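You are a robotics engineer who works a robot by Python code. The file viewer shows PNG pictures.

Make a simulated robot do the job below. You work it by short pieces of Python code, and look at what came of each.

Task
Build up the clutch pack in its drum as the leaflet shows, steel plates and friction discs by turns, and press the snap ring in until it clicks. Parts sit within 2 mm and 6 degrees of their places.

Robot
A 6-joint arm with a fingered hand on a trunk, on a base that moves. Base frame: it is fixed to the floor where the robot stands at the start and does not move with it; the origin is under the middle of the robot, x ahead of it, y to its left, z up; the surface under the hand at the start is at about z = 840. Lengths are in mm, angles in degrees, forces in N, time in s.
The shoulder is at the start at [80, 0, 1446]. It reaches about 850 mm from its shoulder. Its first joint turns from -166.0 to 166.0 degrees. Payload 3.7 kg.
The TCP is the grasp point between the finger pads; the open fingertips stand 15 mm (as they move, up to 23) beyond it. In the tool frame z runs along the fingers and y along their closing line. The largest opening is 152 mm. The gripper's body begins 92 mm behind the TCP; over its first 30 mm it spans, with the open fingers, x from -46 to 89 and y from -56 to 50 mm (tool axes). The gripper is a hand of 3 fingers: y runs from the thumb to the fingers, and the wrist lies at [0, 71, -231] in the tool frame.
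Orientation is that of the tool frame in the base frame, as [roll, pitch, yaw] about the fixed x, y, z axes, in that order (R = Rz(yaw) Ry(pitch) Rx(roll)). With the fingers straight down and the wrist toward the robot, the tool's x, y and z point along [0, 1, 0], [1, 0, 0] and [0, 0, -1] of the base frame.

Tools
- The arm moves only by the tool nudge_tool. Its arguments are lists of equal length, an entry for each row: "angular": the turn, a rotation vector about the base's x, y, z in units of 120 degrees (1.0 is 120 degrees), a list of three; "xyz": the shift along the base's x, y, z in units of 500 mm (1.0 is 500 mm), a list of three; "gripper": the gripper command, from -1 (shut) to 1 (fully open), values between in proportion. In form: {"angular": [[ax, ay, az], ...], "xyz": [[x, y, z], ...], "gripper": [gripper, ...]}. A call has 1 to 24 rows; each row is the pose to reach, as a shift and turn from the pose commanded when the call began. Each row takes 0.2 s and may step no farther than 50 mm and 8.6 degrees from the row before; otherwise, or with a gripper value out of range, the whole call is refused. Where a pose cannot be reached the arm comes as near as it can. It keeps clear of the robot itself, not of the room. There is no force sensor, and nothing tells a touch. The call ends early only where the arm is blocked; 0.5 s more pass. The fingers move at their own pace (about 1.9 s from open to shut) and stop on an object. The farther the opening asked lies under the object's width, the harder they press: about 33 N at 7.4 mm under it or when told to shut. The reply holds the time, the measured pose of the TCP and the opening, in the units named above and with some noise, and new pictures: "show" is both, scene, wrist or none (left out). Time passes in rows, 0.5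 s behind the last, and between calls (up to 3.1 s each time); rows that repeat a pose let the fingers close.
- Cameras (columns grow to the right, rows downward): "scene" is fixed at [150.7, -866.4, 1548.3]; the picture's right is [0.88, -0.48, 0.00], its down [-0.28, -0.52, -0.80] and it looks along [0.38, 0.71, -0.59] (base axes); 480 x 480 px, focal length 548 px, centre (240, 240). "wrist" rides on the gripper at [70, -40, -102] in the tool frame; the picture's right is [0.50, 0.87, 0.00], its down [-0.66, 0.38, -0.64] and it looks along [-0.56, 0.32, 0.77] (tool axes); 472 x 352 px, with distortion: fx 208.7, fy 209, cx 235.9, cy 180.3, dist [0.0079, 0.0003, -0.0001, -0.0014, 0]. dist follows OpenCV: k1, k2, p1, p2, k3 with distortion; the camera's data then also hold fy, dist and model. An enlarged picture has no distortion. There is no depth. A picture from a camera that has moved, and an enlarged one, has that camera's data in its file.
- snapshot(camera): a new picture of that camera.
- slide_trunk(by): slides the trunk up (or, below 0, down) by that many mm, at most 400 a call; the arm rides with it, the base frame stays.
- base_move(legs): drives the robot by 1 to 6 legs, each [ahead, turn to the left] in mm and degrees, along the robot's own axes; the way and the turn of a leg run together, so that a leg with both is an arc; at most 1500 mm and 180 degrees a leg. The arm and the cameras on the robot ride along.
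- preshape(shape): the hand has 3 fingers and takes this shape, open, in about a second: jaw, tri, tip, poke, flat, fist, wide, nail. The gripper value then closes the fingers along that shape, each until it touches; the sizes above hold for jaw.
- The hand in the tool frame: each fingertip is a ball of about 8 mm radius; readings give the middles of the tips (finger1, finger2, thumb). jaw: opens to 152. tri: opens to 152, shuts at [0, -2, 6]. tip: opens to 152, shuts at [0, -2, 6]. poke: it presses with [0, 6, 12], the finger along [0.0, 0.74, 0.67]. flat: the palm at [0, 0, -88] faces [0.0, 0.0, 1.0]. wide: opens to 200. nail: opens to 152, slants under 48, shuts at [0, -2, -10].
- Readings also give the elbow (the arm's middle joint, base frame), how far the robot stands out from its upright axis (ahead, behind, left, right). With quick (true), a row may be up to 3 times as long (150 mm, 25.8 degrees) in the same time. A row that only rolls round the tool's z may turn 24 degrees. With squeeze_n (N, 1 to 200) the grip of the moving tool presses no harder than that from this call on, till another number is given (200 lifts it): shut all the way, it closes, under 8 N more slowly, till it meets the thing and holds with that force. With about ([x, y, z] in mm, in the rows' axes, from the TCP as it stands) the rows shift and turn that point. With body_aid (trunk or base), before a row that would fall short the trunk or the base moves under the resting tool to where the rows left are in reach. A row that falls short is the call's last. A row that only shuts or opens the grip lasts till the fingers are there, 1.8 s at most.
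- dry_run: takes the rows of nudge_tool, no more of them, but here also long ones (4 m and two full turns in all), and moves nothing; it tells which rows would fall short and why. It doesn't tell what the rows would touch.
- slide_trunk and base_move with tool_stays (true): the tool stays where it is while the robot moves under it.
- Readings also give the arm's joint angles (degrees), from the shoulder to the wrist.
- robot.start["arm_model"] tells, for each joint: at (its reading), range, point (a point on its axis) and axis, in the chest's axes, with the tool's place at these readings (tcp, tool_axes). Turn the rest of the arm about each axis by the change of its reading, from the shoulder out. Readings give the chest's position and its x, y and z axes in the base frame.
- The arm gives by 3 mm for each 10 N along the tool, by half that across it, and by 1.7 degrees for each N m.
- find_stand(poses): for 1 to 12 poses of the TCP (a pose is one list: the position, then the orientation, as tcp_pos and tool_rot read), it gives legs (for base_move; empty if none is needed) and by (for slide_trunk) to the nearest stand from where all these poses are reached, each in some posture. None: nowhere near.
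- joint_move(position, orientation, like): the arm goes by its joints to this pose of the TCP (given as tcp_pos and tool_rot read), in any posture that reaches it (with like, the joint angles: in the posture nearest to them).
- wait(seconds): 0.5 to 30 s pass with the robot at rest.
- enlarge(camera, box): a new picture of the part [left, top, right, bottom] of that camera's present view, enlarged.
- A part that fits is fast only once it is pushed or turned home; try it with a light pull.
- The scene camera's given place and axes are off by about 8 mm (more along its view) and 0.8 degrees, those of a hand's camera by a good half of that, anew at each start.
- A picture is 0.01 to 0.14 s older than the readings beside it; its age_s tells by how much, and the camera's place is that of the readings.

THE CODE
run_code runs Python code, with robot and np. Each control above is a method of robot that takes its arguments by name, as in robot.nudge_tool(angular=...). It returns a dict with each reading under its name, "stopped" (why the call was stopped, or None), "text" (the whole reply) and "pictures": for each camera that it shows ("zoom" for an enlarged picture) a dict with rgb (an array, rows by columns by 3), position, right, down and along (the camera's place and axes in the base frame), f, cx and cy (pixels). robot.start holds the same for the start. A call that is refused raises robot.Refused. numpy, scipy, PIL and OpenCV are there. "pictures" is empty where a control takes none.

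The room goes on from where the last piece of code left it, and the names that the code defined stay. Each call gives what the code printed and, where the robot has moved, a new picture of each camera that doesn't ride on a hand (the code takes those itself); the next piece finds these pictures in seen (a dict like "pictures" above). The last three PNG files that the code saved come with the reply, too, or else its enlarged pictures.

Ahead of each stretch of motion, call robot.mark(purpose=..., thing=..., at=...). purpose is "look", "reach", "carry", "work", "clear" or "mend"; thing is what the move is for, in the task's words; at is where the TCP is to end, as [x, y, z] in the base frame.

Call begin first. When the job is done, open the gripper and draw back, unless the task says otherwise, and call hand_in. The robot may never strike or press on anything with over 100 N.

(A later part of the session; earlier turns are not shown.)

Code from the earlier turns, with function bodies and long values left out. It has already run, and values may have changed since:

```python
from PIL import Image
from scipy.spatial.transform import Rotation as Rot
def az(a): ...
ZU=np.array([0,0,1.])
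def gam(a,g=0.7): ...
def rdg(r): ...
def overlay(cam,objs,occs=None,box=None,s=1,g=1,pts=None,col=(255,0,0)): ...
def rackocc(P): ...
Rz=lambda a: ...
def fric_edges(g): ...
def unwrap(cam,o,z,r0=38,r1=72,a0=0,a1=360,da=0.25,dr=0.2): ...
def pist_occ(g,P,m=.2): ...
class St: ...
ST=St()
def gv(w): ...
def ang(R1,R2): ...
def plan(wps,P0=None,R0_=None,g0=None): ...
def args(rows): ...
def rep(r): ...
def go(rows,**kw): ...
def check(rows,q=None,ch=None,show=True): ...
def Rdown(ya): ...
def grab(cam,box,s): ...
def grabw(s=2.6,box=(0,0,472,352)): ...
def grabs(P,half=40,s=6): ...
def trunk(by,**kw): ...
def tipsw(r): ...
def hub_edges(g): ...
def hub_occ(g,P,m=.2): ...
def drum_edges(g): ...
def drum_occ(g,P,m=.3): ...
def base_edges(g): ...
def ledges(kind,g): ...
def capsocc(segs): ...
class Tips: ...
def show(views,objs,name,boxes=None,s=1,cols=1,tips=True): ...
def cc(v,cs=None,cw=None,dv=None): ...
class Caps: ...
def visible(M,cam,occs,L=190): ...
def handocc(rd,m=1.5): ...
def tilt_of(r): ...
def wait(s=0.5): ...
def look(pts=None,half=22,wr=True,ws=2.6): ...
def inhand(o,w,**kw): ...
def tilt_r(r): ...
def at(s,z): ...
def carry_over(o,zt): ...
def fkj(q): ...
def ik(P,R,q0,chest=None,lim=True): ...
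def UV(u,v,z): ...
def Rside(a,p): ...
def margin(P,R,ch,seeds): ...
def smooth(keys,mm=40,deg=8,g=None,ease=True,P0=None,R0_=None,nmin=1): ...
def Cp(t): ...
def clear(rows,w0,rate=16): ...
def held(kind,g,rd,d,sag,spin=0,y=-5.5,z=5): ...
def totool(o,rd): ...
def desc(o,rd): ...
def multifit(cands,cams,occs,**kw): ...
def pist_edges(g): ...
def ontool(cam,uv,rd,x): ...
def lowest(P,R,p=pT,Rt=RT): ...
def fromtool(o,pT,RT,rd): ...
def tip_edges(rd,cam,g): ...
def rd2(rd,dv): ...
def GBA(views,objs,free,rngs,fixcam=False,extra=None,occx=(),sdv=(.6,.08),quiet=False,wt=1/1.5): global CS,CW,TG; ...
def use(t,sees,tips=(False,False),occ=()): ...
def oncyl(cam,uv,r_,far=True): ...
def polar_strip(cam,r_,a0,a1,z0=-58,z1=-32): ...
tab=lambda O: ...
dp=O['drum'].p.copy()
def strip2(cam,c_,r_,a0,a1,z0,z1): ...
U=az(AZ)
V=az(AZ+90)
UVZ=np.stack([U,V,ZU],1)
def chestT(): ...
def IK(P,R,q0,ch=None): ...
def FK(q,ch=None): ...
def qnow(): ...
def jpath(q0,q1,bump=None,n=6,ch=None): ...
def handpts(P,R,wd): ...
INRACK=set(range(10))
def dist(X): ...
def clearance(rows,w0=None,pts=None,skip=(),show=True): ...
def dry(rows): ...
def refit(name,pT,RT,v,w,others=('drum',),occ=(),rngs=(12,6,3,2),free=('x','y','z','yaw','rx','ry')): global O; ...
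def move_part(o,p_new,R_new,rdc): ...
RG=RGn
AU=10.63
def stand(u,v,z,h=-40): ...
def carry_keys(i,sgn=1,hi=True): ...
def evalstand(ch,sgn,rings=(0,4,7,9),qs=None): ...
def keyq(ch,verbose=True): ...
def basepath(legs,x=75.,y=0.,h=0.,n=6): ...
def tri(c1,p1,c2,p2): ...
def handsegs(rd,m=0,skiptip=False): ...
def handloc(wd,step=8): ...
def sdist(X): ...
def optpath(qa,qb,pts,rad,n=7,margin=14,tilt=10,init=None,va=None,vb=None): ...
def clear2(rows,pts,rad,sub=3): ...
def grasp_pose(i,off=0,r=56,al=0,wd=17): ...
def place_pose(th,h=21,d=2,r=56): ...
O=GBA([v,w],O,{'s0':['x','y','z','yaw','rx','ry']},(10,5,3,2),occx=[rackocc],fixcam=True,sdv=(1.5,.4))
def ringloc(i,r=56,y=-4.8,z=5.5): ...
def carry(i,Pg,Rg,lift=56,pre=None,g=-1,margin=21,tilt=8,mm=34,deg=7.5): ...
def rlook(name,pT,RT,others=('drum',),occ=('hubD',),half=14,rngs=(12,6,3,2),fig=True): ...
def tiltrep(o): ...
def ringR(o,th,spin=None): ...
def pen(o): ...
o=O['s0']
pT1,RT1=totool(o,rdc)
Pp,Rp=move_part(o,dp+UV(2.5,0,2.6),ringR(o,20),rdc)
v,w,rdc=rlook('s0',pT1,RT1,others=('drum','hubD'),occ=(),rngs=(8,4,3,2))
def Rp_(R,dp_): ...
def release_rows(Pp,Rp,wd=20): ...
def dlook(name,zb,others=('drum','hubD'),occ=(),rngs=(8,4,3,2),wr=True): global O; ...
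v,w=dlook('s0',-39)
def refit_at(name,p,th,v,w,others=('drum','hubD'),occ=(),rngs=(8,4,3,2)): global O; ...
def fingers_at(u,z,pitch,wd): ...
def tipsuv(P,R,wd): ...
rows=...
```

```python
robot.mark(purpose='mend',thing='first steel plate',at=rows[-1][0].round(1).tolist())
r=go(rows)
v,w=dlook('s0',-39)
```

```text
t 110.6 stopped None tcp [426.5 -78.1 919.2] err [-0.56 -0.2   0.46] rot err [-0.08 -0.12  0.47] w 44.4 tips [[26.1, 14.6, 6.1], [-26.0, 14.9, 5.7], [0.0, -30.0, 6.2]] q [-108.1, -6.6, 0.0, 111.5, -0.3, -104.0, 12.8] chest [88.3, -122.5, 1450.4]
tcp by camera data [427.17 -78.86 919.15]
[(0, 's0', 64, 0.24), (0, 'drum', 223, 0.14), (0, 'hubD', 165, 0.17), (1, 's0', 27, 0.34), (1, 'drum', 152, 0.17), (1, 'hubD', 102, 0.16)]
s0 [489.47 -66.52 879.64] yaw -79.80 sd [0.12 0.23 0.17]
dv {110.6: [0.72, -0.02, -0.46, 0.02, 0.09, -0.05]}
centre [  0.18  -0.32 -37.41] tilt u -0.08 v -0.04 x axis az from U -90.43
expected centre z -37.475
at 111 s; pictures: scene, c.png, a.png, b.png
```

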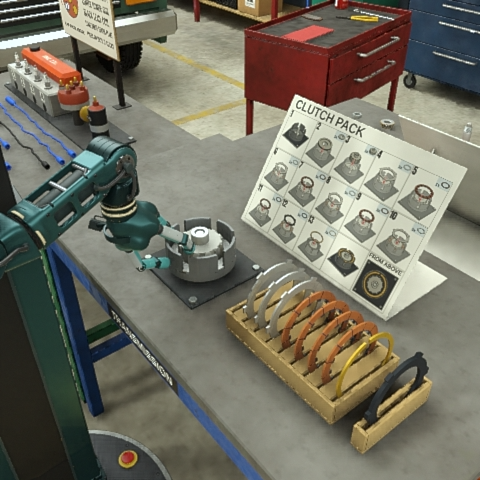

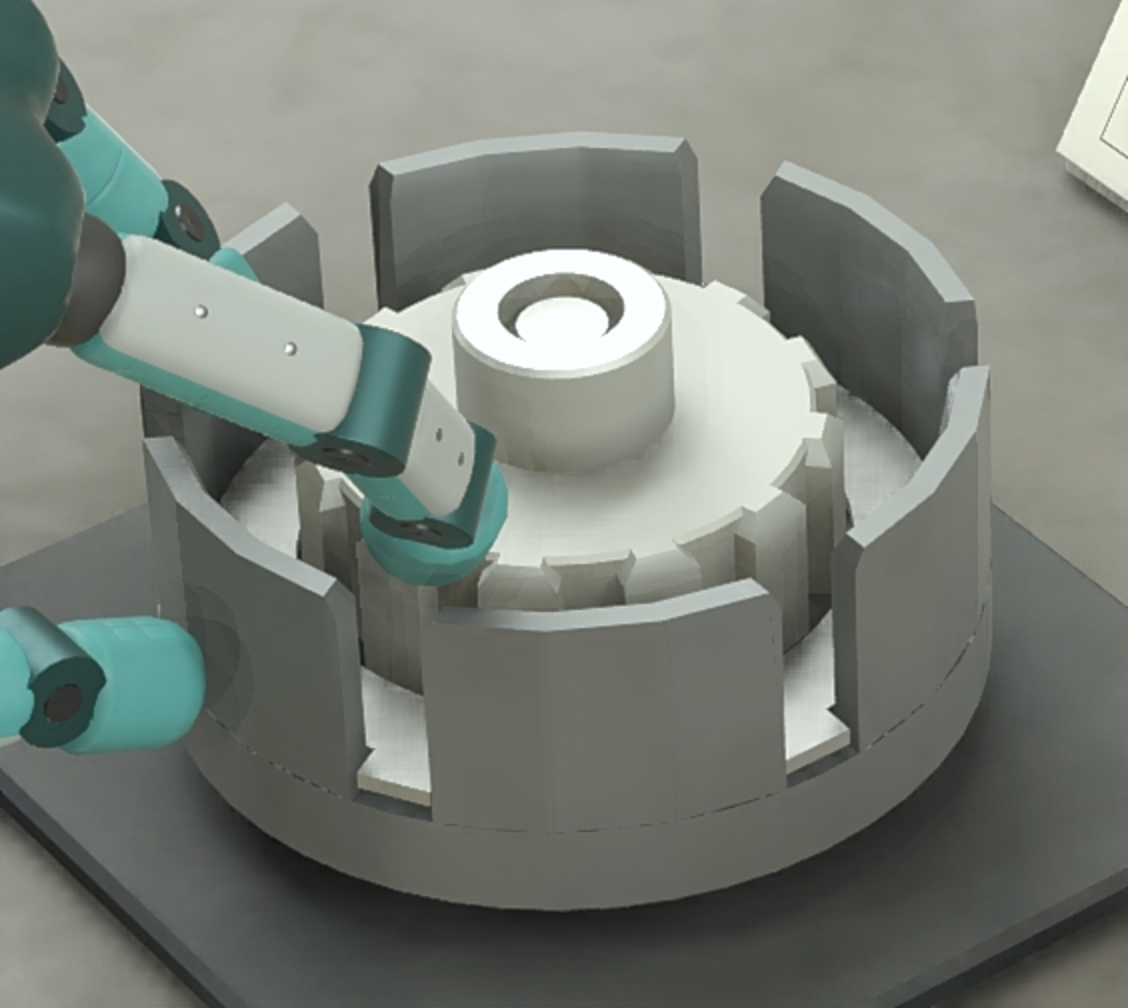

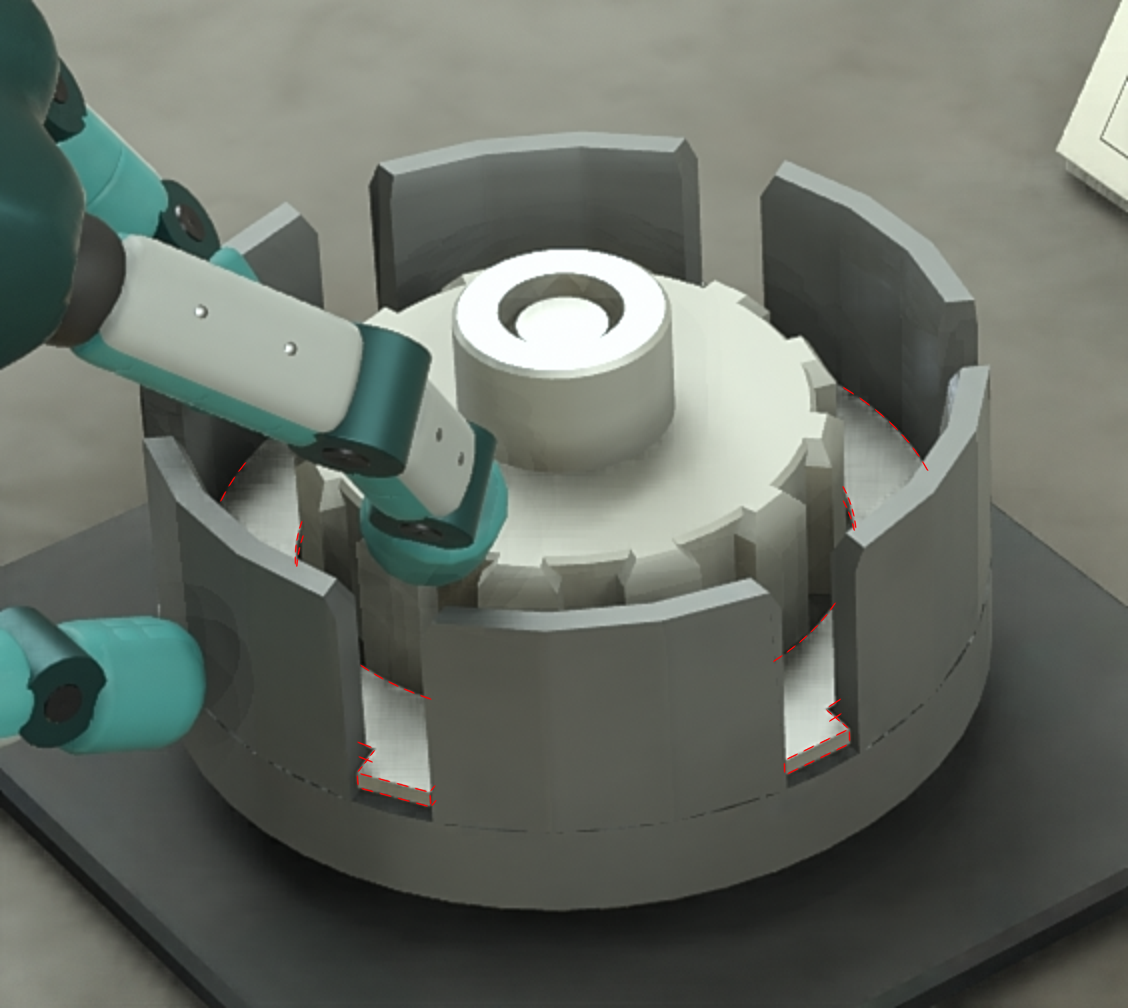

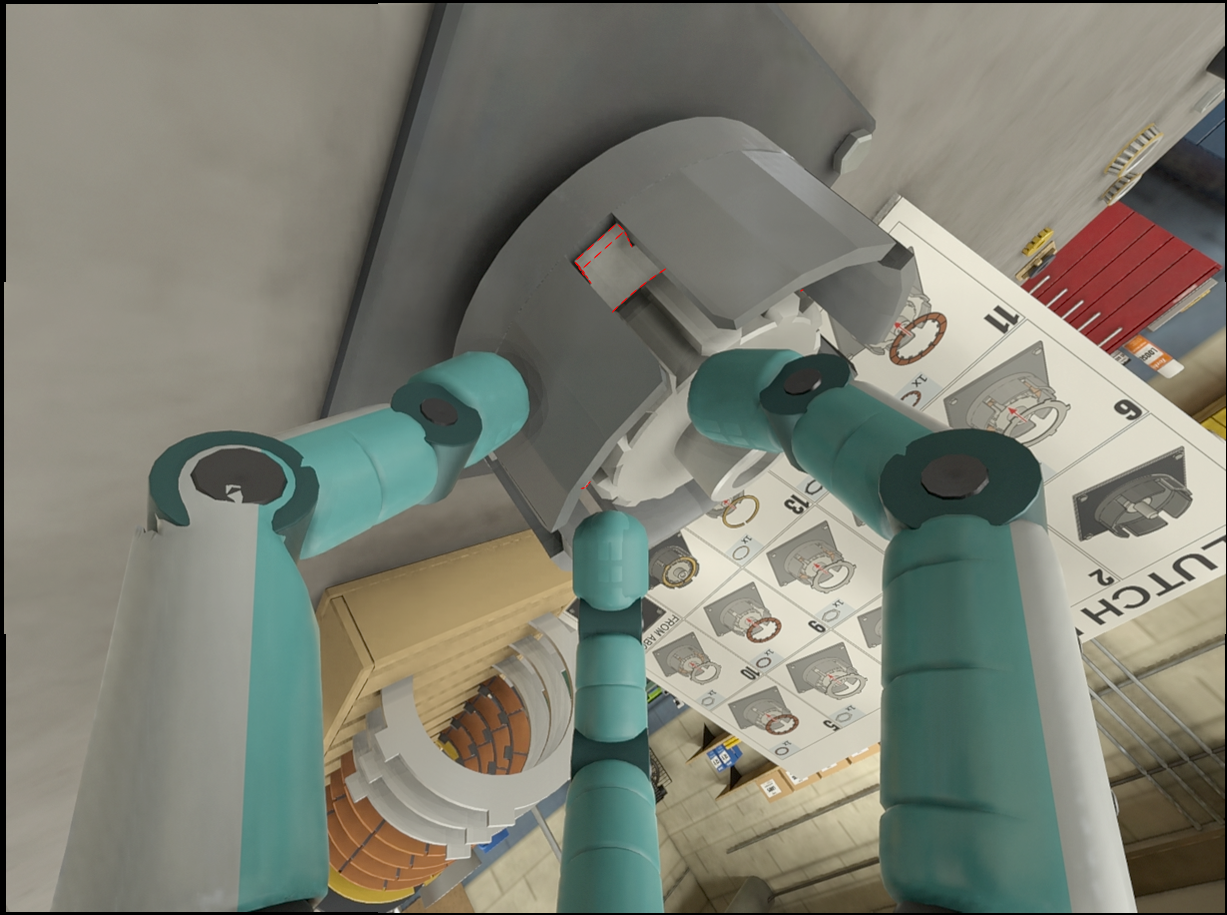

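```python
O=GBA([v,w],O,{'hubD':['x','y','z','yaw']},(4,3,2),fixcam=True,sdv=(1.,.15)); print((O['hubD'].p-dp)@UVZ)
def tipcaps(P,R,wd,loaded=False):
    r_=wd/2+8; X=[]
    for k in range(3):
        e=az((30,150,-90)[k]); t=e*r_+ZU*6
        if k==2: dip=e*(r_+12.3)-ZU*15.8; pip=e*(47+.3*r_)-ZU*42
        else: dip=e*(r_+17.4)-ZU*10.5; pip=e*(45+.3*r_)-ZU*42
        X.append(np.vstack([np.linspace(t,dip,12),np.linspace(dip,pip,10)])@R.T+P)
    return X
from scipy.spatial import cKDTree
def surf(o):
    E=o.edges(); X=np.vstack([E[:,0],E.mean(1)]); return X
def fingclear(i,P,R,wd):
    out={}
    for j in(i-1,i+1):
        if j in INRACK:
            T=cKDTree(surf(RG[j])); out[j]=[round(float(T.query(X)[0].min())-8.2,1) for X in tipcaps(P,R,wd)]
    return out
for wd in(20,17,14):
    for r_ in(55.5,57):
        P,R=grasp_pose(4,7.5,r_,0,wd); print(wd,r_,fingclear(4,P,R,wd))
O['f4']=RG[4].copy()
for th in(14,16,18,20,22,24):
    z=2.6+19.15-56*np.sin(np.radians(th)); L=[]
    for d in np.arange(-1,6.1,.25):
        o=O['f4'].copy(); o.R=UVZ@Rot.from_euler('y',th,degrees=True).as_matrix(); o.p=dp+UV(d,0,z)
        if pen(o)==(0,0): L.append(float(d))
    print(th,'z %.1f'%z,'free d',(min(L),max(L)) if L else None)
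```

```text
[(0, 's0', 64, 0.25), (0, 'drum', 223, 0.14), (0, 'hubD', 163, 0.16), (1, 's0', 27, 0.35), (1, 'drum', 153, 0.19), (1, 'hubD', 104, 0.11)]
hubD [489.18 -66.32 879.21] yaw -139.63 sd [0.07 0.09 0.07]
dv {110.6: [0.75, -0.01, -0.49, 0.04, 0.11, -0.05]}
[ -0.07  -0.07 -37.85]
20 55.5 {3: [1.0, 3.3, 34.4], 5: [34.0, 34.0, 2.1]}
20 57 {3: [1.5, 3.8, 34.3], 5: [33.9, 33.9, 2.8]}
17 55.5 {3: [1.8, 4.1, 33.2], 5: [32.9, 33.0, 3.0]}
17 57 {3: [2.4, 4.7, 33.2], 5: [32.8, 32.8, 3.7]}
14 55.5 {3: [2.7, 5.0, 32.1], 5: [31.9, 31.9, 4.0]}
14 57 {3: [3.2, 5.6, 32.0], 5: [31.7, 31.7, 4.7]}
14 z 8.2 free d (-1.0, 3.5)
16 z 6.3 free d (-1.0, 4.0)
18 z 4.4 free d (0.5, 4.5)
20 z 2.6 free d (1.0, 5.0)
22 z 0.8 free d (2.25, 4.25)
24 z -1.0 free d (2.75, 3.0)
at 111 s; pictures: none, as the robot has not moved
```

```python
def reach(i,off,wd=20,up=21,r=56,rise=38,mm=40,deg=8,wnow=44):
    Pg,Rg=grasp_pose(i,off,r,0,17); Hx,Hr=handloc(30,10)
    z0=(ST.P-dp)[2]; Pa=ST.P+UV(-4,0,max(rise-z0,6)); Ra=ST.R; Pb=Pg-Rg[:,2]*(up+12)
    qa,e1=IK(Pa,Ra,qnow()); qb,e2=IK(Pb,Rg,np.array([-80.,22,95,-40,-100,-112]))
    n=6; init=[]; q=qa
    for s in np.linspace(0,1,n+2)[1:-1]:
        P=Pa+(Pb-Pa)*s+ZU*50*np.sin(np.pi*s); q,e=IK(P,Rside(AU+90*s**.7,40+50*s**2),q); init.append(q)
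    K,Q,c=optpath(qa,qb,Hx,Hr,n=n,init=np.array(init),margin=19,tilt=0,va=ZU,vb=Rg[:,2])
    rows=smooth([(Pa,Ra)]+K+[(Pb,Rg),(Pg-Rg[:,2]*up,Rg)],mm=mm,deg=deg)
    rows=[(P,R,ST.g if k<2 else gv(wd)) for k,(P,R,g) in enumerate(rows)]
    print('ik',round(e1,1),round(e2,1),'cost %.1f'%c,'rows',len(rows),'clear',clear2(rows,Hx,Hr).round().astype(int)); print('z',[int(P[2]) for P,R,g in rows])
    check(rows); assert dry(rows)
    return rows,Pg,Rg
rows,Pg,Rg=reach(4,7.5)
```

```text
ik 0.0 0.0 cost 14.1 rows 15 clear [ 0  4 20 27 37 52 61 30 19 19 20 21 22 19  8]
z [937, 962, 970, 977, 984, 991, 996, 1001, 1005, 1009, 1009, 1009, 1008, 1002, 988]
rows 15 max err 0.0 min [-109.   -7.   91.  -33. -113. -118.] max [-70.  22. 124.  -0. -89.  14.] end [ -71.   22.   91.  -33.  -89. -117.] max step 14.6
dry: every row is in reach
at 111 s; pictures: scene
```

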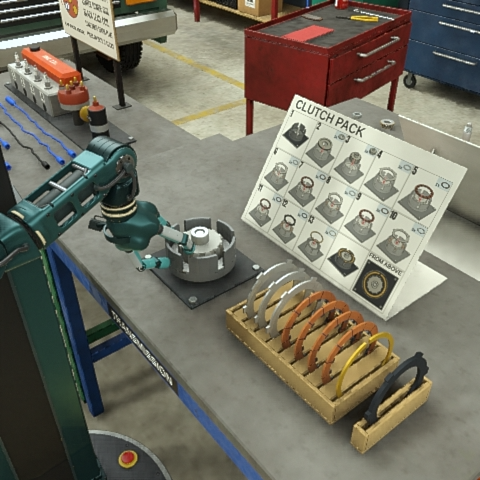

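```python
NAME={0:'first steel plate',1:'second steel plate',2:'third steel plate',3:'fourth steel plate',4:'first friction disc',5:'second friction disc',6:'third friction disc',7:'fourth friction disc',8:'snap ring',9:'pressure plate'}
KEY={0:'s0',1:'s1',2:'s2',3:'s3',4:'f4',5:'f5',6:'f6',7:'f7',8:'snap',9:'black'}
for i in INRACK: O[KEY[i]]=RG[i].copy()
def glook(i,free=True,fig=True):
    global O
    r=ST.last; nb=[j for j in(i-1,i+1,i+2) if j in INRACK]
    v,w=look(np.vstack([tipsw(r),RG[i].p+U*60,RG[i].p-U*60,RG[i].p+ZU*60-V*30]),half=22)
    for x in(v,w): x['see']=[KEY[i]]+[KEY[j] for j in nb]; x['occ']=[KEY[j] for j in(i+3,i-2) if j in INRACK]
    O=GBA([v,w],O,{KEY[i]:['x','y','z','yaw','rx','ry']} if free else {},(10,5,3,2),occx=[rackocc],fixcam=True,sdv=(1.,.2),quiet=False); rdc=rd2(v['rd'],v['dv'])
    e=(rdc['tcp_pos']-ST.P); print('true-cmd (u,v,z)',e@UVZ,Rot.from_matrix(rdg(rdc)[1]@ST.R.T).as_rotvec(degrees=True)@UVZ)
    o=O[KEY[i]]; print('ring moved',(o.p-RG[i].p)@UVZ,Rot.from_matrix(o.R@RG[i].R.T).as_rotvec(degrees=True)@UVZ); print('tips - ring',((tipsw(rdc)-o.p)@UVZ).round(1).tolist())
    if fig:
        ob=[o]+[O[KEY[j]] for j in nb]; oc=ob+[rackocc,handocc(v['rd'])]
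        Image.fromarray(overlay(cc(v),ob,oc,s=1.5)).save('a.png'); Image.fromarray(overlay(cc(w),ob,oc)).save('b.png')
    return v,w,rdc,e
robot.mark(purpose='reach',thing=NAME[4],at=Pg.round(1).tolist())
r=go(rows); v,w,rdc,e=glook(4)
```

```text
t 114.1 stopped None tcp [ 543.8 -356.2  989.8] err [0.74 1.04 0.86] rot err [-0.25  0.26  0.44] w 20.0 tips [[14.5, 7.9, 5.6], [-16.2, 8.9, 5.9], [0.7, -18.8, 6.4]] q [-71.5, 22.3, 0.0, 91.2, -33.5, -89.1, -118.0] chest [88.2, -122.5, 1450.4]
tcp by camera data [ 542.98 -357.56  989.04]
[(0, 'f4', 175, 0.17), (0, 's3', 112, 0.1), (0, 'f5', 220, 0.13), (0, 'f6', 178, 0.13), (1, 'f4', 133, 0.16), (1, 's3', 135, 0.12), (1, 'f5', 152, 0.38), (1, 'f6', 216, 0.21)]
f4 [ 554.5  -359.23  906.76] yaw 10.61 sd [0.1  0.12 0.17]
dv {114.1: [-0.4, -0.79, -0.42, 0.11, 0.06, -0.01]}
true-cmd (u,v,z) [0.38 0.18 0.44] [-0.08  0.34  0.43]
ring moved [ 0.06  0.05 -0.09] [-0.   -0.01 -0.02]
tips - ring [[-24.2, 12.0, 75.2], [6.3, 13.3, 78.8], [-10.2, -14.6, 76.2]]
at 114 s; pictures: scene, a.png, b.png
```

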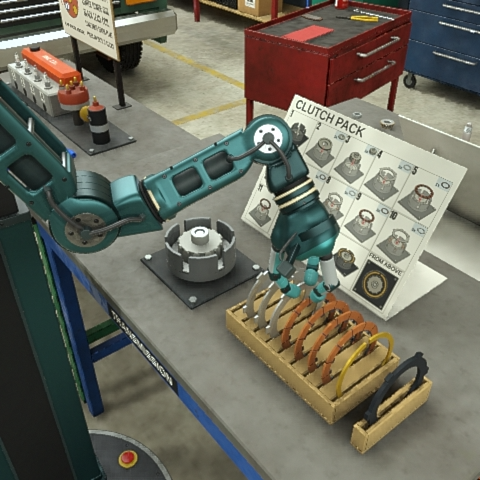

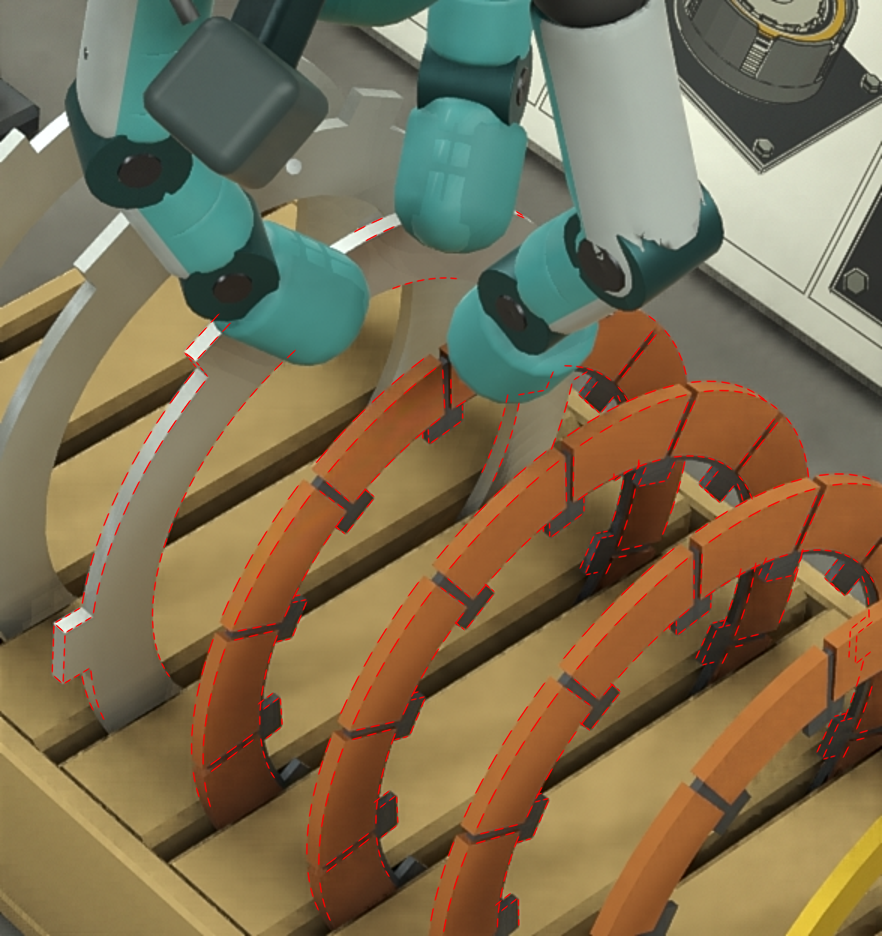

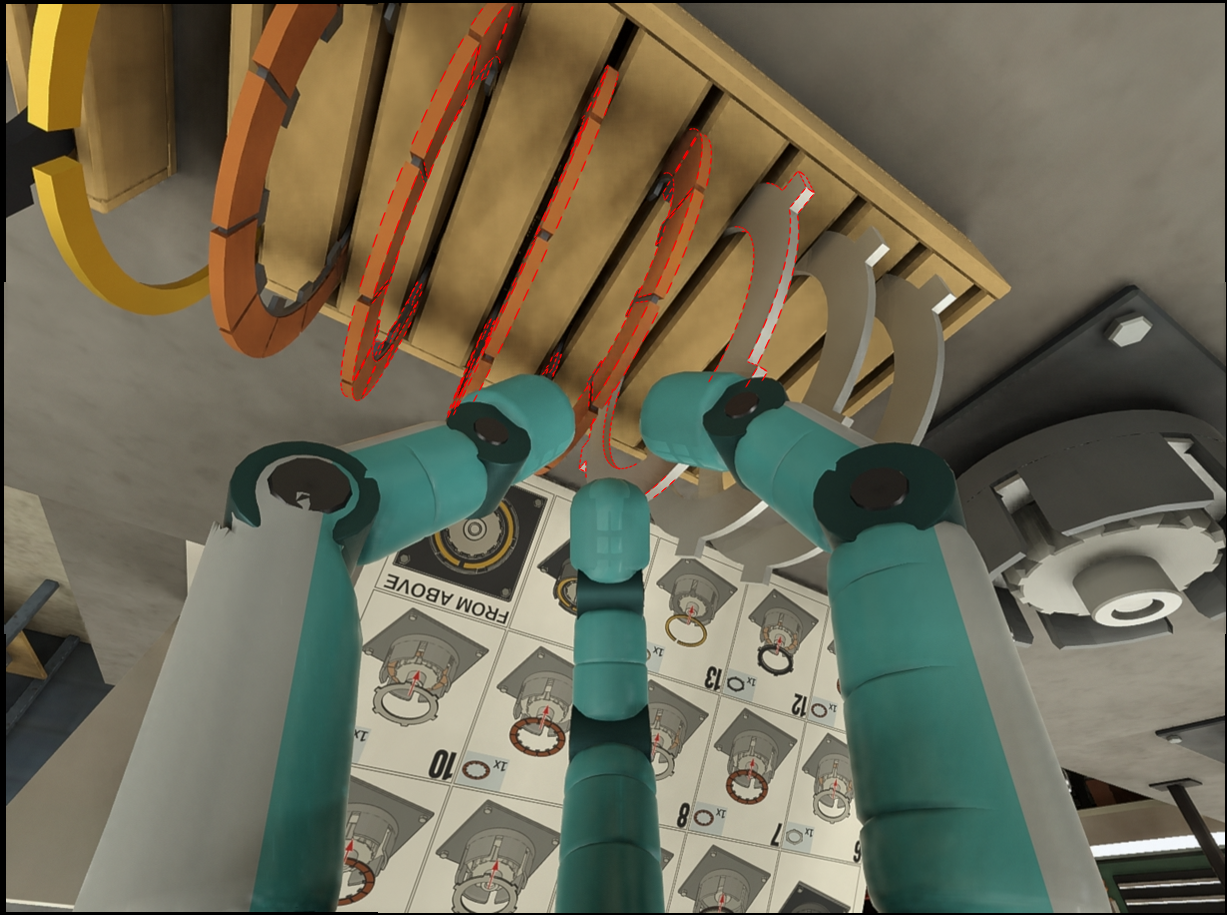

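```python
def pinch(i,off,e=np.zeros(3),r=56,dv=.35):
    Pg,Rg=grasp_pose(i,off,r,0,17); Pg=Pg-e+V*dv
    return [(Pg-Rg[:,2]*8,Rg,ST.g),(Pg,Rg,ST.g),(Pg,Rg,ST.g),(Pg,Rg,-1),(Pg,Rg,-1),(Pg,Rg,-1)]
r=go(pinch(4,7.5,e,55.8)); v,w,rdc,e=glook(4)
pT,RT=totool(O['f4'],rdc); print(pT,RT.round(3))
PRE=(place_pose(19,h=21)[0]+ZU*40,Rside(AU,19))
rowsC=carry(4,ST.P,ST.R,lift=75,margin=20,mm=34); check(rowsC); ok=dry(rowsC)
for P,R,g in rowsC: print((P@UVZ).round(),end=' ')
```

```text
t 116.3 stopped None tcp [ 545.2 -356.1  967.9] err [-0.18  0.53  0.42] rot err [-0.13  0.18  0.16] w 4.4 tips [[4.6, 2.5, 4.3], [-3.7, 1.9, 3.1], [-0.3, -11.4, 6.2]] q [-71.7, 21.6, 0.0, 87.3, -33.7, -85.4, -115.3] chest [88.2, -122.5, 1450.4]
tcp by camera data [ 544.68 -356.64  967.85]
[(0, 'f4', 132, 0.13), (0, 's3', 94, 0.1), (0, 'f5', 212, 0.14), (0, 'f6', 177, 0.14), (1, 'f4', 108, 0.13), (1, 's3', 86, 0.11), (1, 'f5', 143, 0.32), (1, 'f6', 218, 0.22)]
f4 [ 553.21 -359.51  907.02] yaw 10.70 sd [0.11 0.13 0.21]
dv {116.3: [-0.11, -0.15, -1.01, 0.06, 0.07, 0.16]}
true-cmd (u,v,z) [-0.21  0.43 -0.59] [-0.03  0.26  0.32]
ring moved [-1.26  0.02  0.17] [-0.21  1.66  0.05]
tips - ring [[-11.4, 7.2, 55.0], [-3.3, 6.6, 57.3], [-6.2, -6.7, 53.8]]
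[ 0.25 -4.71 60.32] [[-1.   -0.02  0.  ]
 [-0.    0.   -1.  ]
 [ 0.02 -1.   -0.  ]]
ik 0.0 0.0 cost 22.0 rows 19 clear [-26 -15  19  22  20  16  18  22  23  31  48  47  38  41  36  31  27  24  23]
x tilt [-7, -7, -7, -7, -8, -8, -8, -8, -8, -8, -8, -8, -7, -7, -6, -5, -3, -1, 0]
pitch [90, 90, 89, 85, 79, 72, 66, 60, 54, 49, 44, 40, 36, 33, 29, 26, 23, 20, 19]
z [984, 1017, 1050, 1079, 1099, 1102, 1097, 1089, 1076, 1064, 1053, 1042, 1032, 1023, 1014, 1006, 998, 990, 986]
rows 19 max err 0.0 min [-115.  -21.   82.  -34. -113. -123.] max [-63.  42. 123.   8. -71.  22.] end [-115.  -21.  121.  -11.  -71.   22.] max step 18.8
dry: every row is in reach
[ 470. -451.  984.] [ 470. -451. 1018.] [ 471. -452. 1051.] [ 485. -463. 1080.] [ 503. -465. 1100.] [ 515. -464. 1102.] [ 523. -451. 1097.] [ 527. -435. 1089.] [ 527. -415. 1076.] [ 526. -393. 1064.] [ 518. -368. 1053.] [ 509. -341. 1043.] [ 497. -312. 1033.] [ 484. -283. 1023.] [ 470. -254. 1015.] [ 455. -226. 1006.] [ 439. -197.  998.] [ 423. -169.  990.] [ 414. -155.  987.]
at 116 s; pictures: scene, a.png, b.png
```

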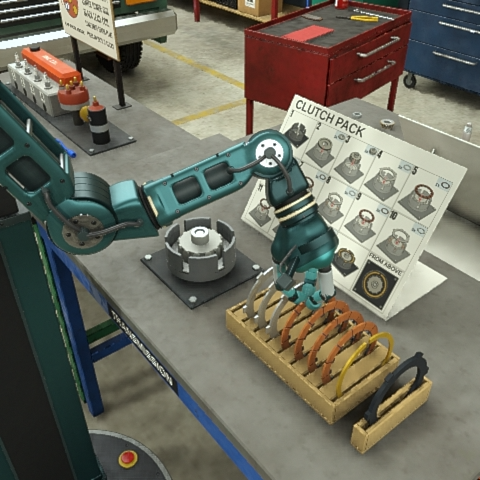

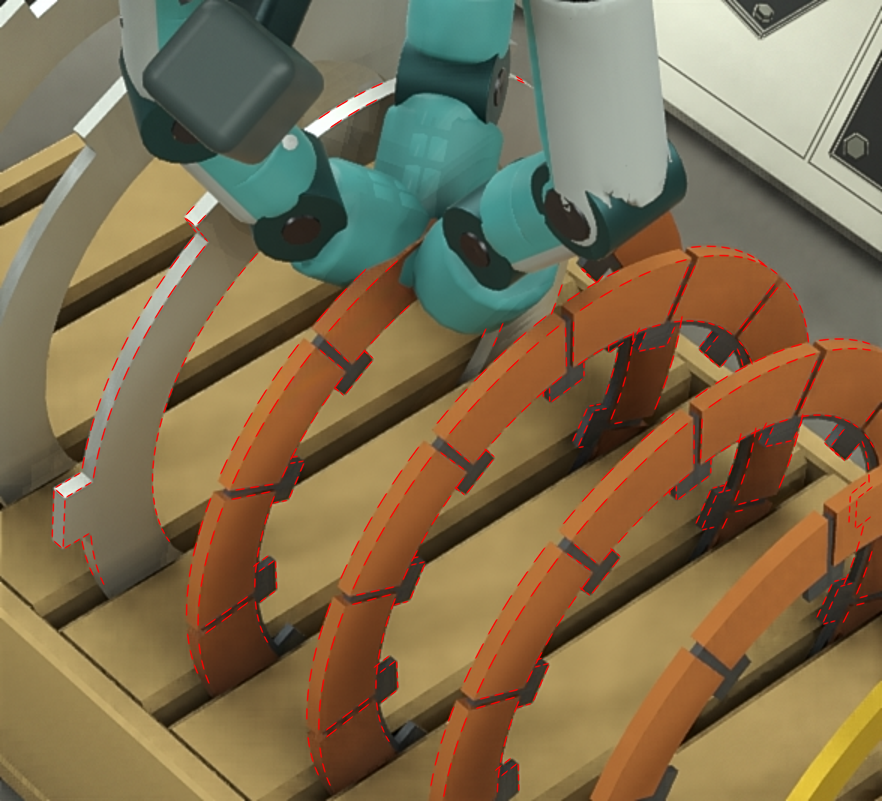

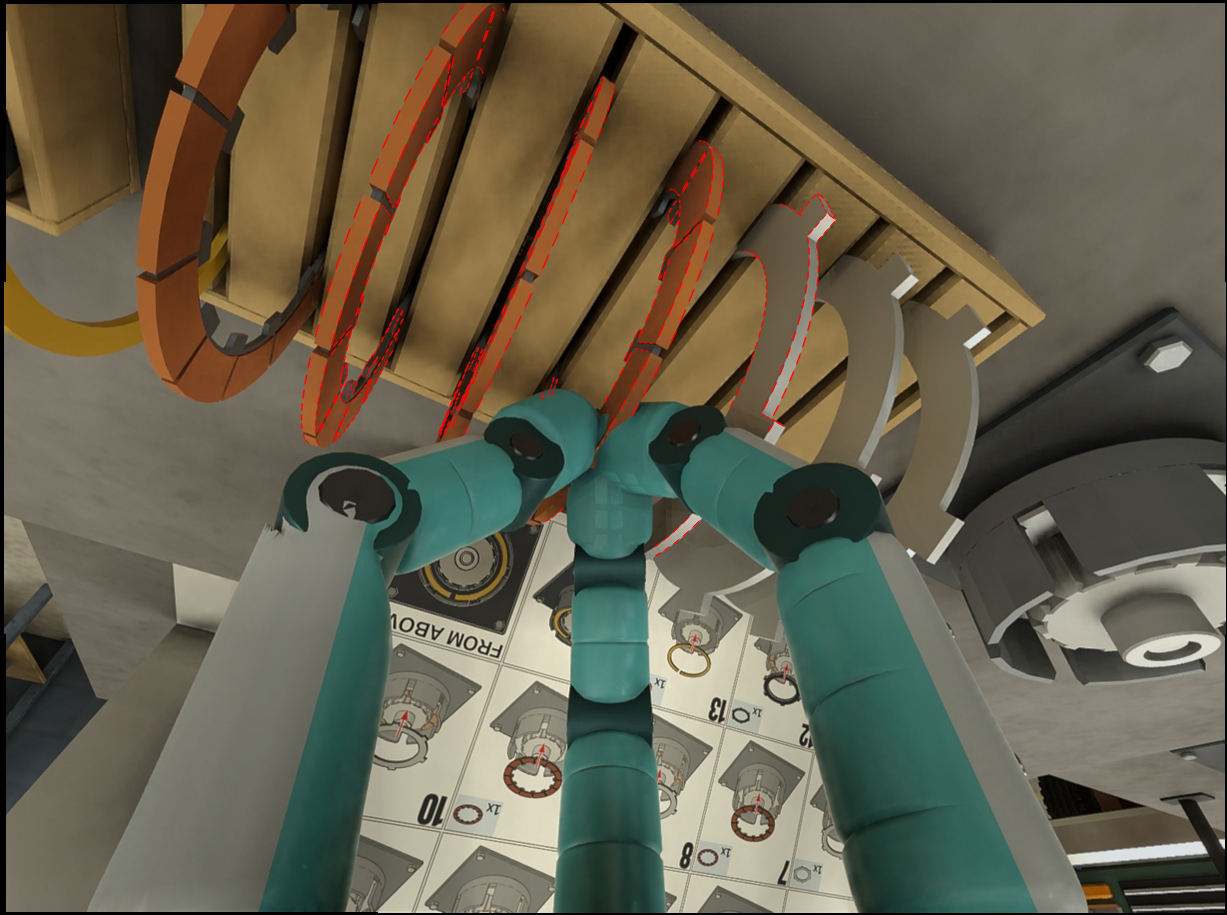

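```python
def carry_rows(i,lift,margin=20,mm=34,up=24,th=20,tilt=8):
    Pp,Rp=place_pose(th-.5); Pp=Pp+UV(.3,0,-.5)
    Hx,Hr=handloc(10,14); rl=ringloc(i); pts=np.vstack([Hx,rl]); rad=np.r_[Hr,np.full(len(rl),2.)]
    Pg,Rg=ST.P,ST.R; Pb=Pp+ZU*42
    qa,e1=IK(Pg+ZU*lift,Rg,qnow()); qb,e2=IK(Pb,Rp,np.array([-115.,-22,120,-12,-68,23]))
    n=7; init=[]; q=qa
    for s in np.linspace(0,1,n+2)[1:-1]:
        P=(Pg+ZU*lift)*(1-s*s)+Pb*s*s+ZU*110*np.sin(np.pi*s**.8)*(1-.5*s); q,e=IK(P,Rside(AU+90*(1-s**2),19+71*(1-s)**1.5),q); init.append(q)
    INRACK.discard(i)
    K,Q,c=optpath(qa,qb,pts,rad,init=np.array(init),va=ZU,margin=margin,tilt=tilt)
    rows=smooth([(Pg+ZU*lift*.5,Rg),(Pg+ZU*lift,Rg)]+K+[(Pb,Rp),(Pp+ZU*up,Rp)],mm=mm,deg=7.5,g=-1)
    cl=clear2(rows,pts,rad); print('ik',round(e1,1),round(e2,1),'cost %.1f'%c,'rows',len(rows),'clear',cl.round().astype(int))
    print('x tilt',[int(np.degrees(np.arcsin(R[2,0]))) for P,R,g in rows]); print('z',[int(P[2]) for P,R,g in rows])
    o=check(rows); assert dry(rows) and cl[3:-2].min()>10 and o[:,6].max()<1
    return rows
rowsC=carry_rows(4,75)
robot.mark(purpose='carry',thing=NAME[4],at=place_pose(20)[0].round(1).tolist())
r=go(rowsC)
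v,w,rdc=rlook('f4',pT,RT,others=('drum','hubD'),occ=('s0',)); tiltrep(O['f4'])
```

```text
ik 0.0 0.0 cost 21.9 rows 20 clear [-26 -15  18  22  20  16  18  22  22  29  47  49  39  40  37  32  28  27  22   5]
x tilt [-7, -7, -7, -8, -8, -8, -8, -8, -8, -8, -8, -8, -8, -7, -6, -5, -3, -2, 0, 0]
z [983, 1016, 1049, 1078, 1099, 1103, 1097, 1090, 1077, 1065, 1054, 1044, 1034, 1025, 1017, 1008, 1002, 997, 986, 970]
rows 20 max err 0.0 min [-115.  -21.   82.  -34. -113. -123.] max [-63.  42. 124.   8. -68.  22.] end [-115.  -21.  117.  -11.  -68.   22.] max step 18.2
dry: every row is in reach
t 120.8 stopped None tcp [436.4 -77.  970.9] err [ 0.08 -0.83  0.82] rot err [-0.43  0.12  0.27] w 4.3 tips [[3.1, 2.5, 4.1], [-3.2, 2.5, 2.5], [-0.3, -11.4, 6.2]] q [-114.6, -20.9, 0.0, 118.0, -10.7, -68.6, 20.8] chest [88.4, -122.4, 1450.4]
tcp by camera data [435.77 -77.6  970.76]
[(0, 'f4', 316, 0.17), (0, 'drum', 175, 0.13), (0, 'hubD', 161, 0.15), (1, 'f4', 249, 0.43), (1, 'drum', 161, 0.18), (1, 'hubD', 143, 0.14)]
f4 [491.36 -65.73 945.56] yaw -77.87 sd [0.06 0.07 0.05]
dv {120.8: [0.49, 0.55, 0.01, 0.12, -0.06, 0.02]}
true tcp - cmd [ 0.57 -0.29  0.84] part - drum (u,v,z) [ 2.19  0.11 28.51]
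in tool [ 0.34 -5.24 60.81] turn in pinch (x sag,y spin,z roll) [0.44 0.24 0.67]
centre [ 2.19  0.11 28.51] tilt u 20.23 v -0.58 x axis az from U -88.30
at 121 s; pictures: scene, a.png, b.png
```

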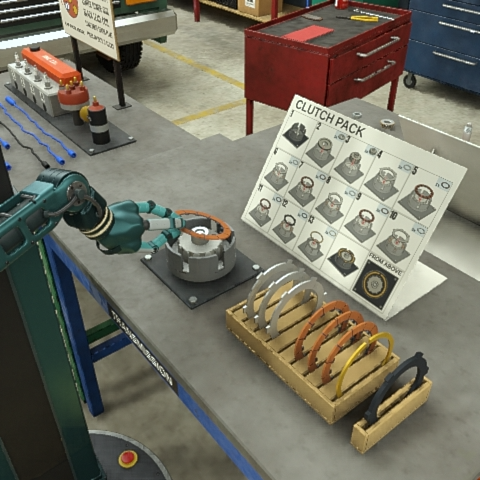

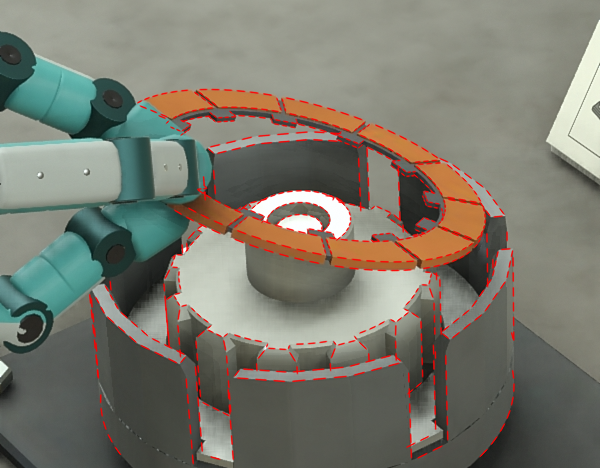

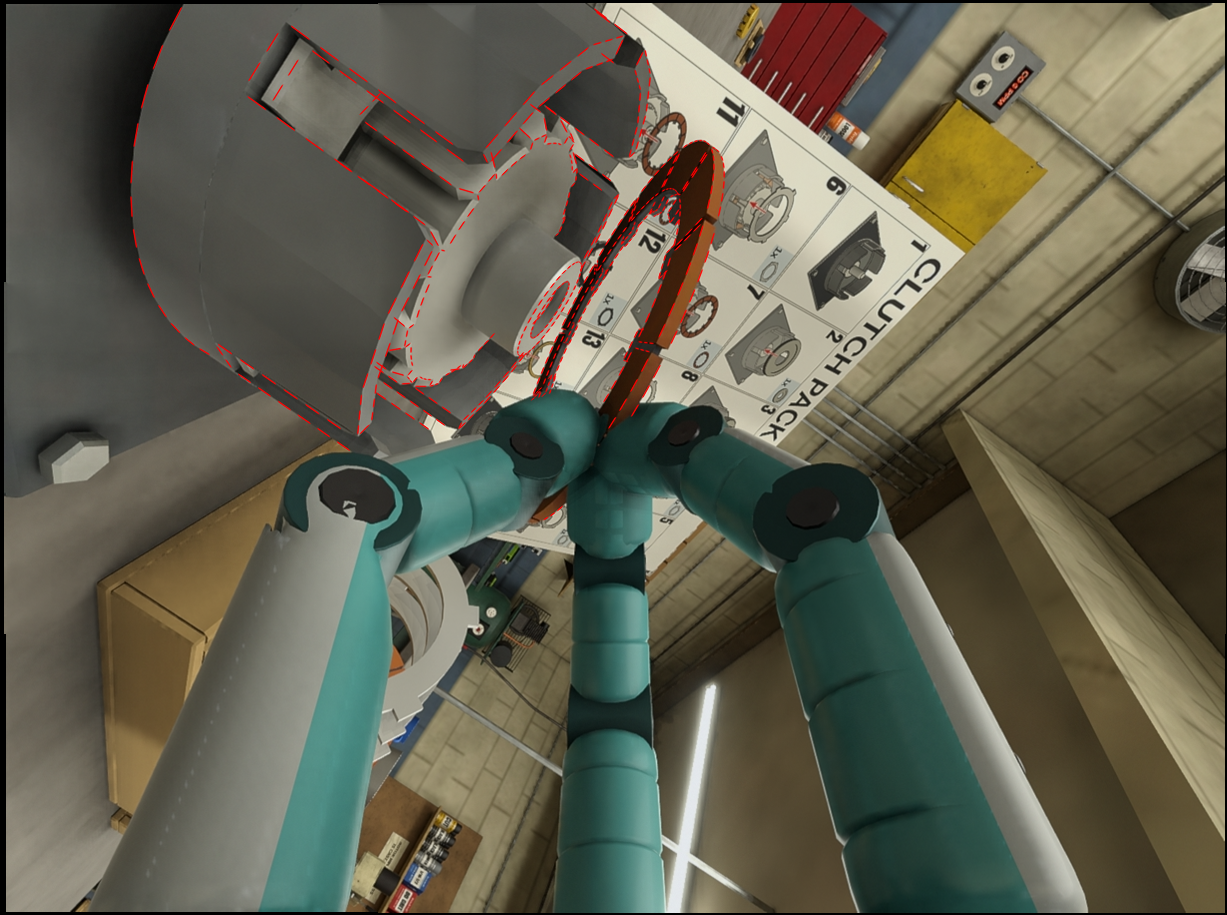

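```python
def lower_rows(name,rdc,th,d,tcpz=28,spin=None):
    o=O[name]; Pp,Rp=move_part(o,dp+UV(d,0,2.6),ringR(o,th,spin),rdc); dz=tcpz-(Pp-dp)[2]; Pp=Pp+ZU*dz
    print('tcp',((Pp-dp)@UVZ).round(2),'ring centre z %.1f'%(2.6+dz),'turn',(Rot.from_matrix(Rp@ST.R.T).as_rotvec(degrees=True)@UVZ).round(2))
    return [(Pp+ZU*18,Rp,-1),(Pp+ZU*9,Rp,-1),(Pp+ZU*3,Rp,-1),(Pp,Rp,-1),(Pp,Rp,-1)]
def let_rows(Pp,Rp,press=True,zf=7):
    p0=np.degrees(np.arctan2(-Rp[2,2],Rp[2,1])); T=lambda u,z,p,wd:(dp+UV(u,(Pp-dp)@V*max(0,(49-p)/30),z),Rot.from_matrix([Rp_(Rp,p-p0),Rside(AU,p)]).mean([max(0,49-p),max(1e-3,p-p0)]).as_matrix(),gv(wd)); u0,_,z0=(Pp-dp)@UVZ
    rows=[(Pp+ZU*1.5,Rp,gv(20)),T(u0+1,z0+3,p0+2,20),T(u0-2,z0+2.5,28,20),T(-61.3,31,35,26),T(-64.3,32,43,38)]
    if press: rows+=[T(-63.5,24,49,44),T(-63.3,13,49,44),T(-63.3,zf-5.3,49,44)]
    return rows
rowsL=lower_rows('f4',rdc,21,2.8,spin=-90.26); rowsR=let_rows(*rowsL[-1][:2],press=False)
for P,R,g in rowsR: print(((P-dp)@UVZ).round(1),tipsuv(P,R,(g+1)*76).tolist())
check(rowsL+rowsR); dry(rowsL+rowsR)
r=go(rowsL)
pT1,RT1=totool(O['f4'],rdc); v,w,rdc=rlook('f4',pT1,RT1,others=('drum','hubD'),occ=('s0',),rngs=(8,4,3,2)); tiltrep(O['f4'])
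Image.fromarray(v['rgb']).resize((v['rgb'].shape[1]*2,v['rgb'].shape[0]*2),Image.BICUBIC).save('a.png')
```

```text
tcp [-52.85   2.12  28.  ] ring centre z 2.7 turn [-1.23  0.78 -1.73]
[-52.9   2.1  29.5] [[-43.6, 17.6, 35.5], [-53.5, 1.7, 10.5]]
[-51.9   1.9  31. ] [[-42.5, 17.3, 36.7], [-53.1, 1.5, 12.1]]
[-54.9   1.5  30.5] [[-45.0, 17.0, 35.3], [-58.0, 1.2, 11.8]]
[-61.3   1.   31. ] [[-50.2, 19.1, 35.9], [-68.4, 0.8, 10.4]]
[-64.3   0.4  32. ] [[-50.6, 23.8, 37.6], [-78.3, 0.3, 8.2]]
rows 10 max err 0.0 min [-118.  -20.  112.  -14. -102.   15.] max [-110.  -10.  118.   -2.  -66.   28.] end [-110.  -10.  118.   -2. -102.   15.] max step 12.3
dry: every row is in reach
t 121.9 stopped None tcp [436.2 -72.5 946.7] err [-0.7   1.4   1.64] rot err [-0.11  0.32  0.19] w 4.3 tips [[3.1, 2.5, 4.1], [-3.2, 2.5, 2.5], [-0.3, -11.4, 6.2]] q [-117.7, -19.6, 0.0, 112.2, -13.9, -66.4, 26.6] chest [88.2, -122.5, 1450.4]
tcp by camera data [436.04 -73.84 945.64]
[(0, 'f4', 295, 0.19), (0, 'drum', 171, 0.13), (0, 'hubD', 159, 0.13), (1, 'f4', 144, 0.41), (1, 'drum', 106, 0.34), (1, 'hubD', 90, 0.42)]
f4 [491.32 -65.17 919.9 ] yaw -80.15 sd [0.07 0.08 0.07]
dv {121.9: [0.45, -0.68, -0.8, 0.04, -0.13, 0.06]}
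true tcp - cmd [-0.25  0.73  0.84] part - drum (u,v,z) [2.25 0.66 2.84]
in tool [-0.21 -5.06 60.86] turn in pinch (x sag,y spin,z roll) [-0.23 -0.53 -0.01]
centre [2.25 0.66 2.84] tilt u 20.84 v -0.26 x axis az from U -90.79
at 122 s; pictures: scene, b.png, a.png
```

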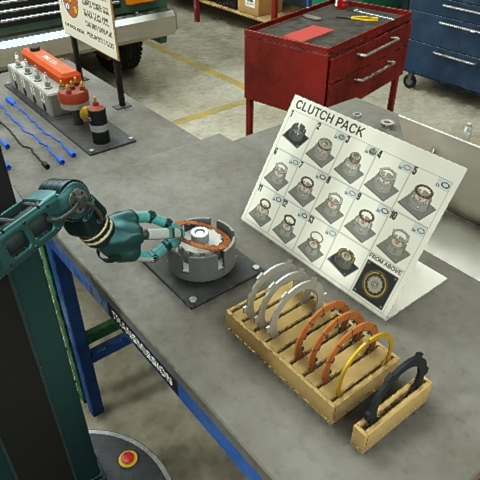

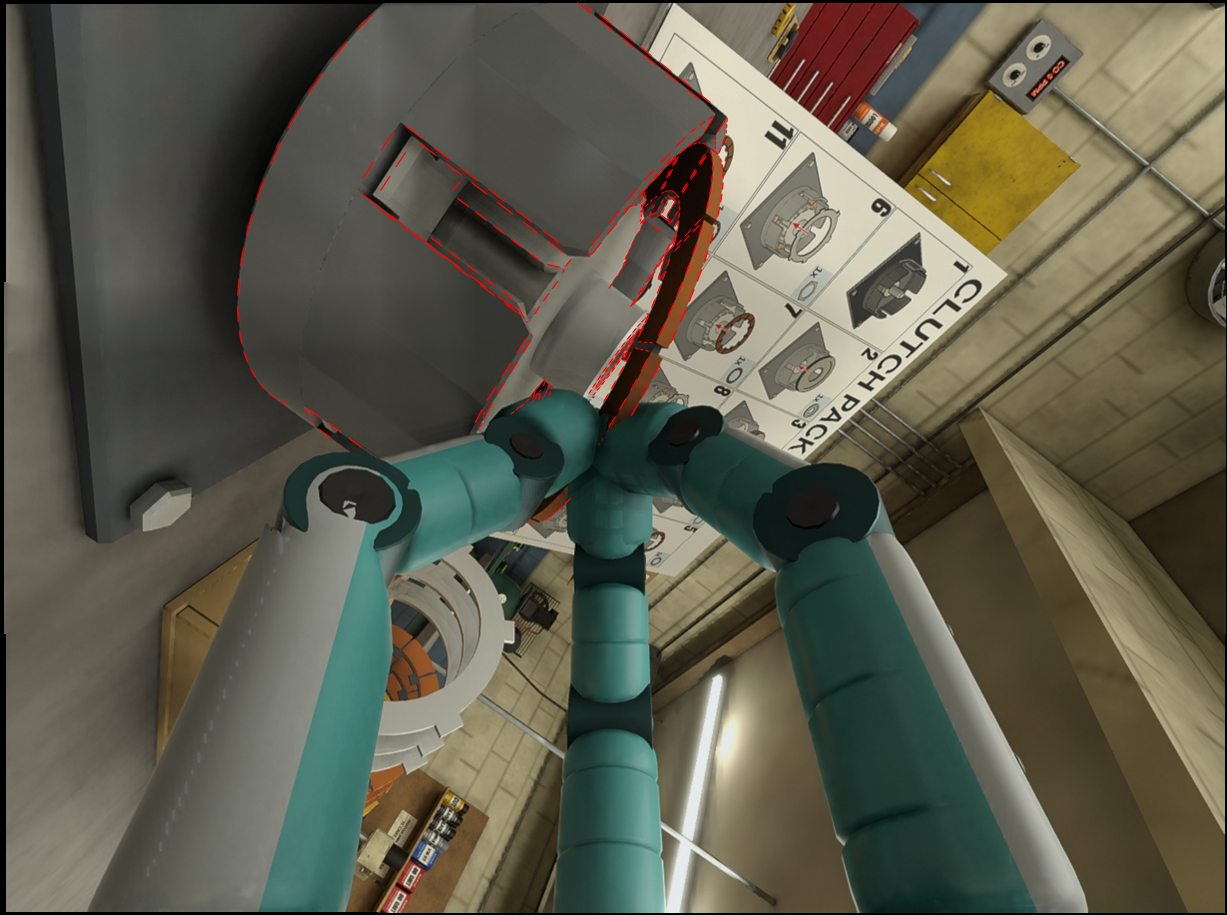

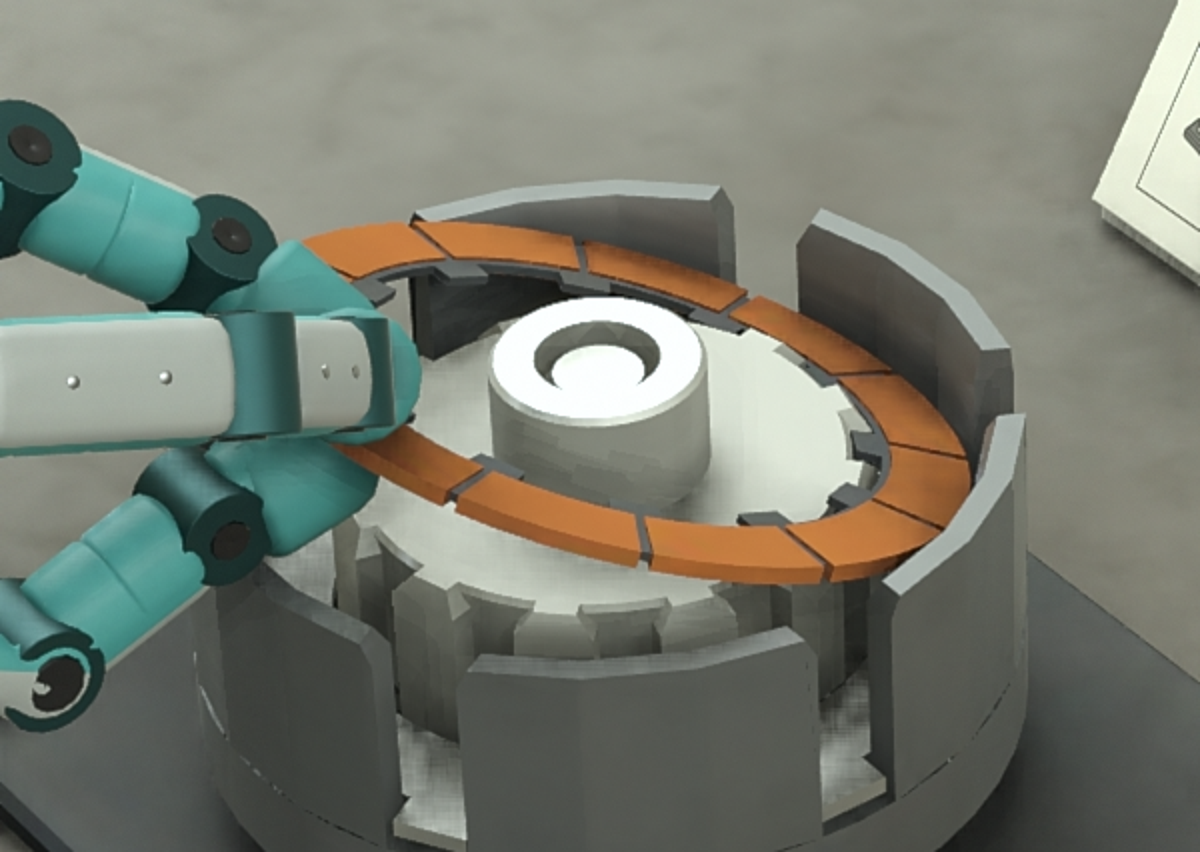

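```python
robot.mark(purpose='clear',thing=NAME[4],at=rowsR[-1][0].round(1).tolist())
rowsR=[(P-V*.5*(k<3),R,g) for k,(P,R,g) in enumerate(rowsR)]
r=go(rowsR)
v,w=dlook('f4',-36,occ=('s0',))
```

```text
t 123.4 stopped None tcp [425.  -76.9 949.1] err [-0.96  0.78  0.04] rot err [0.04 0.21 0.  ] w 37.1 tips [[22.2, 13.0, 6.0], [-21.7, 12.8, 5.5], [0.2, -27.8, 5.8]] q [-110.1, -9.8, 0.0, 118.8, -2.2, -102.4, 14.7] chest [88.0, -122.0, 1449.1]
tcp by camera data [425.44 -77.29 950.2 ]
[(0, 'f4', 61, 0.33), (0, 'drum', 210, 0.13), (0, 'hubD', 177, 0.15), (1, 'f4', 26, 0.23), (1, 'drum', 172, 0.17), (1, 'hubD', 108, 0.13)]
f4 [488.85 -66.3  882.4 ] yaw -79.42 sd [0.16 0.24 0.2 ]
dv {123.4: [0.81, -0.12, -0.24, 0.02, -0.04, 0.15]}
centre [ -0.39   0.01 -34.66] tilt u 0.05 v -0.08 x axis az from U -90.05
expected centre z -34.475
at 123 s; pictures: scene, c.png, a.png, b.png
```

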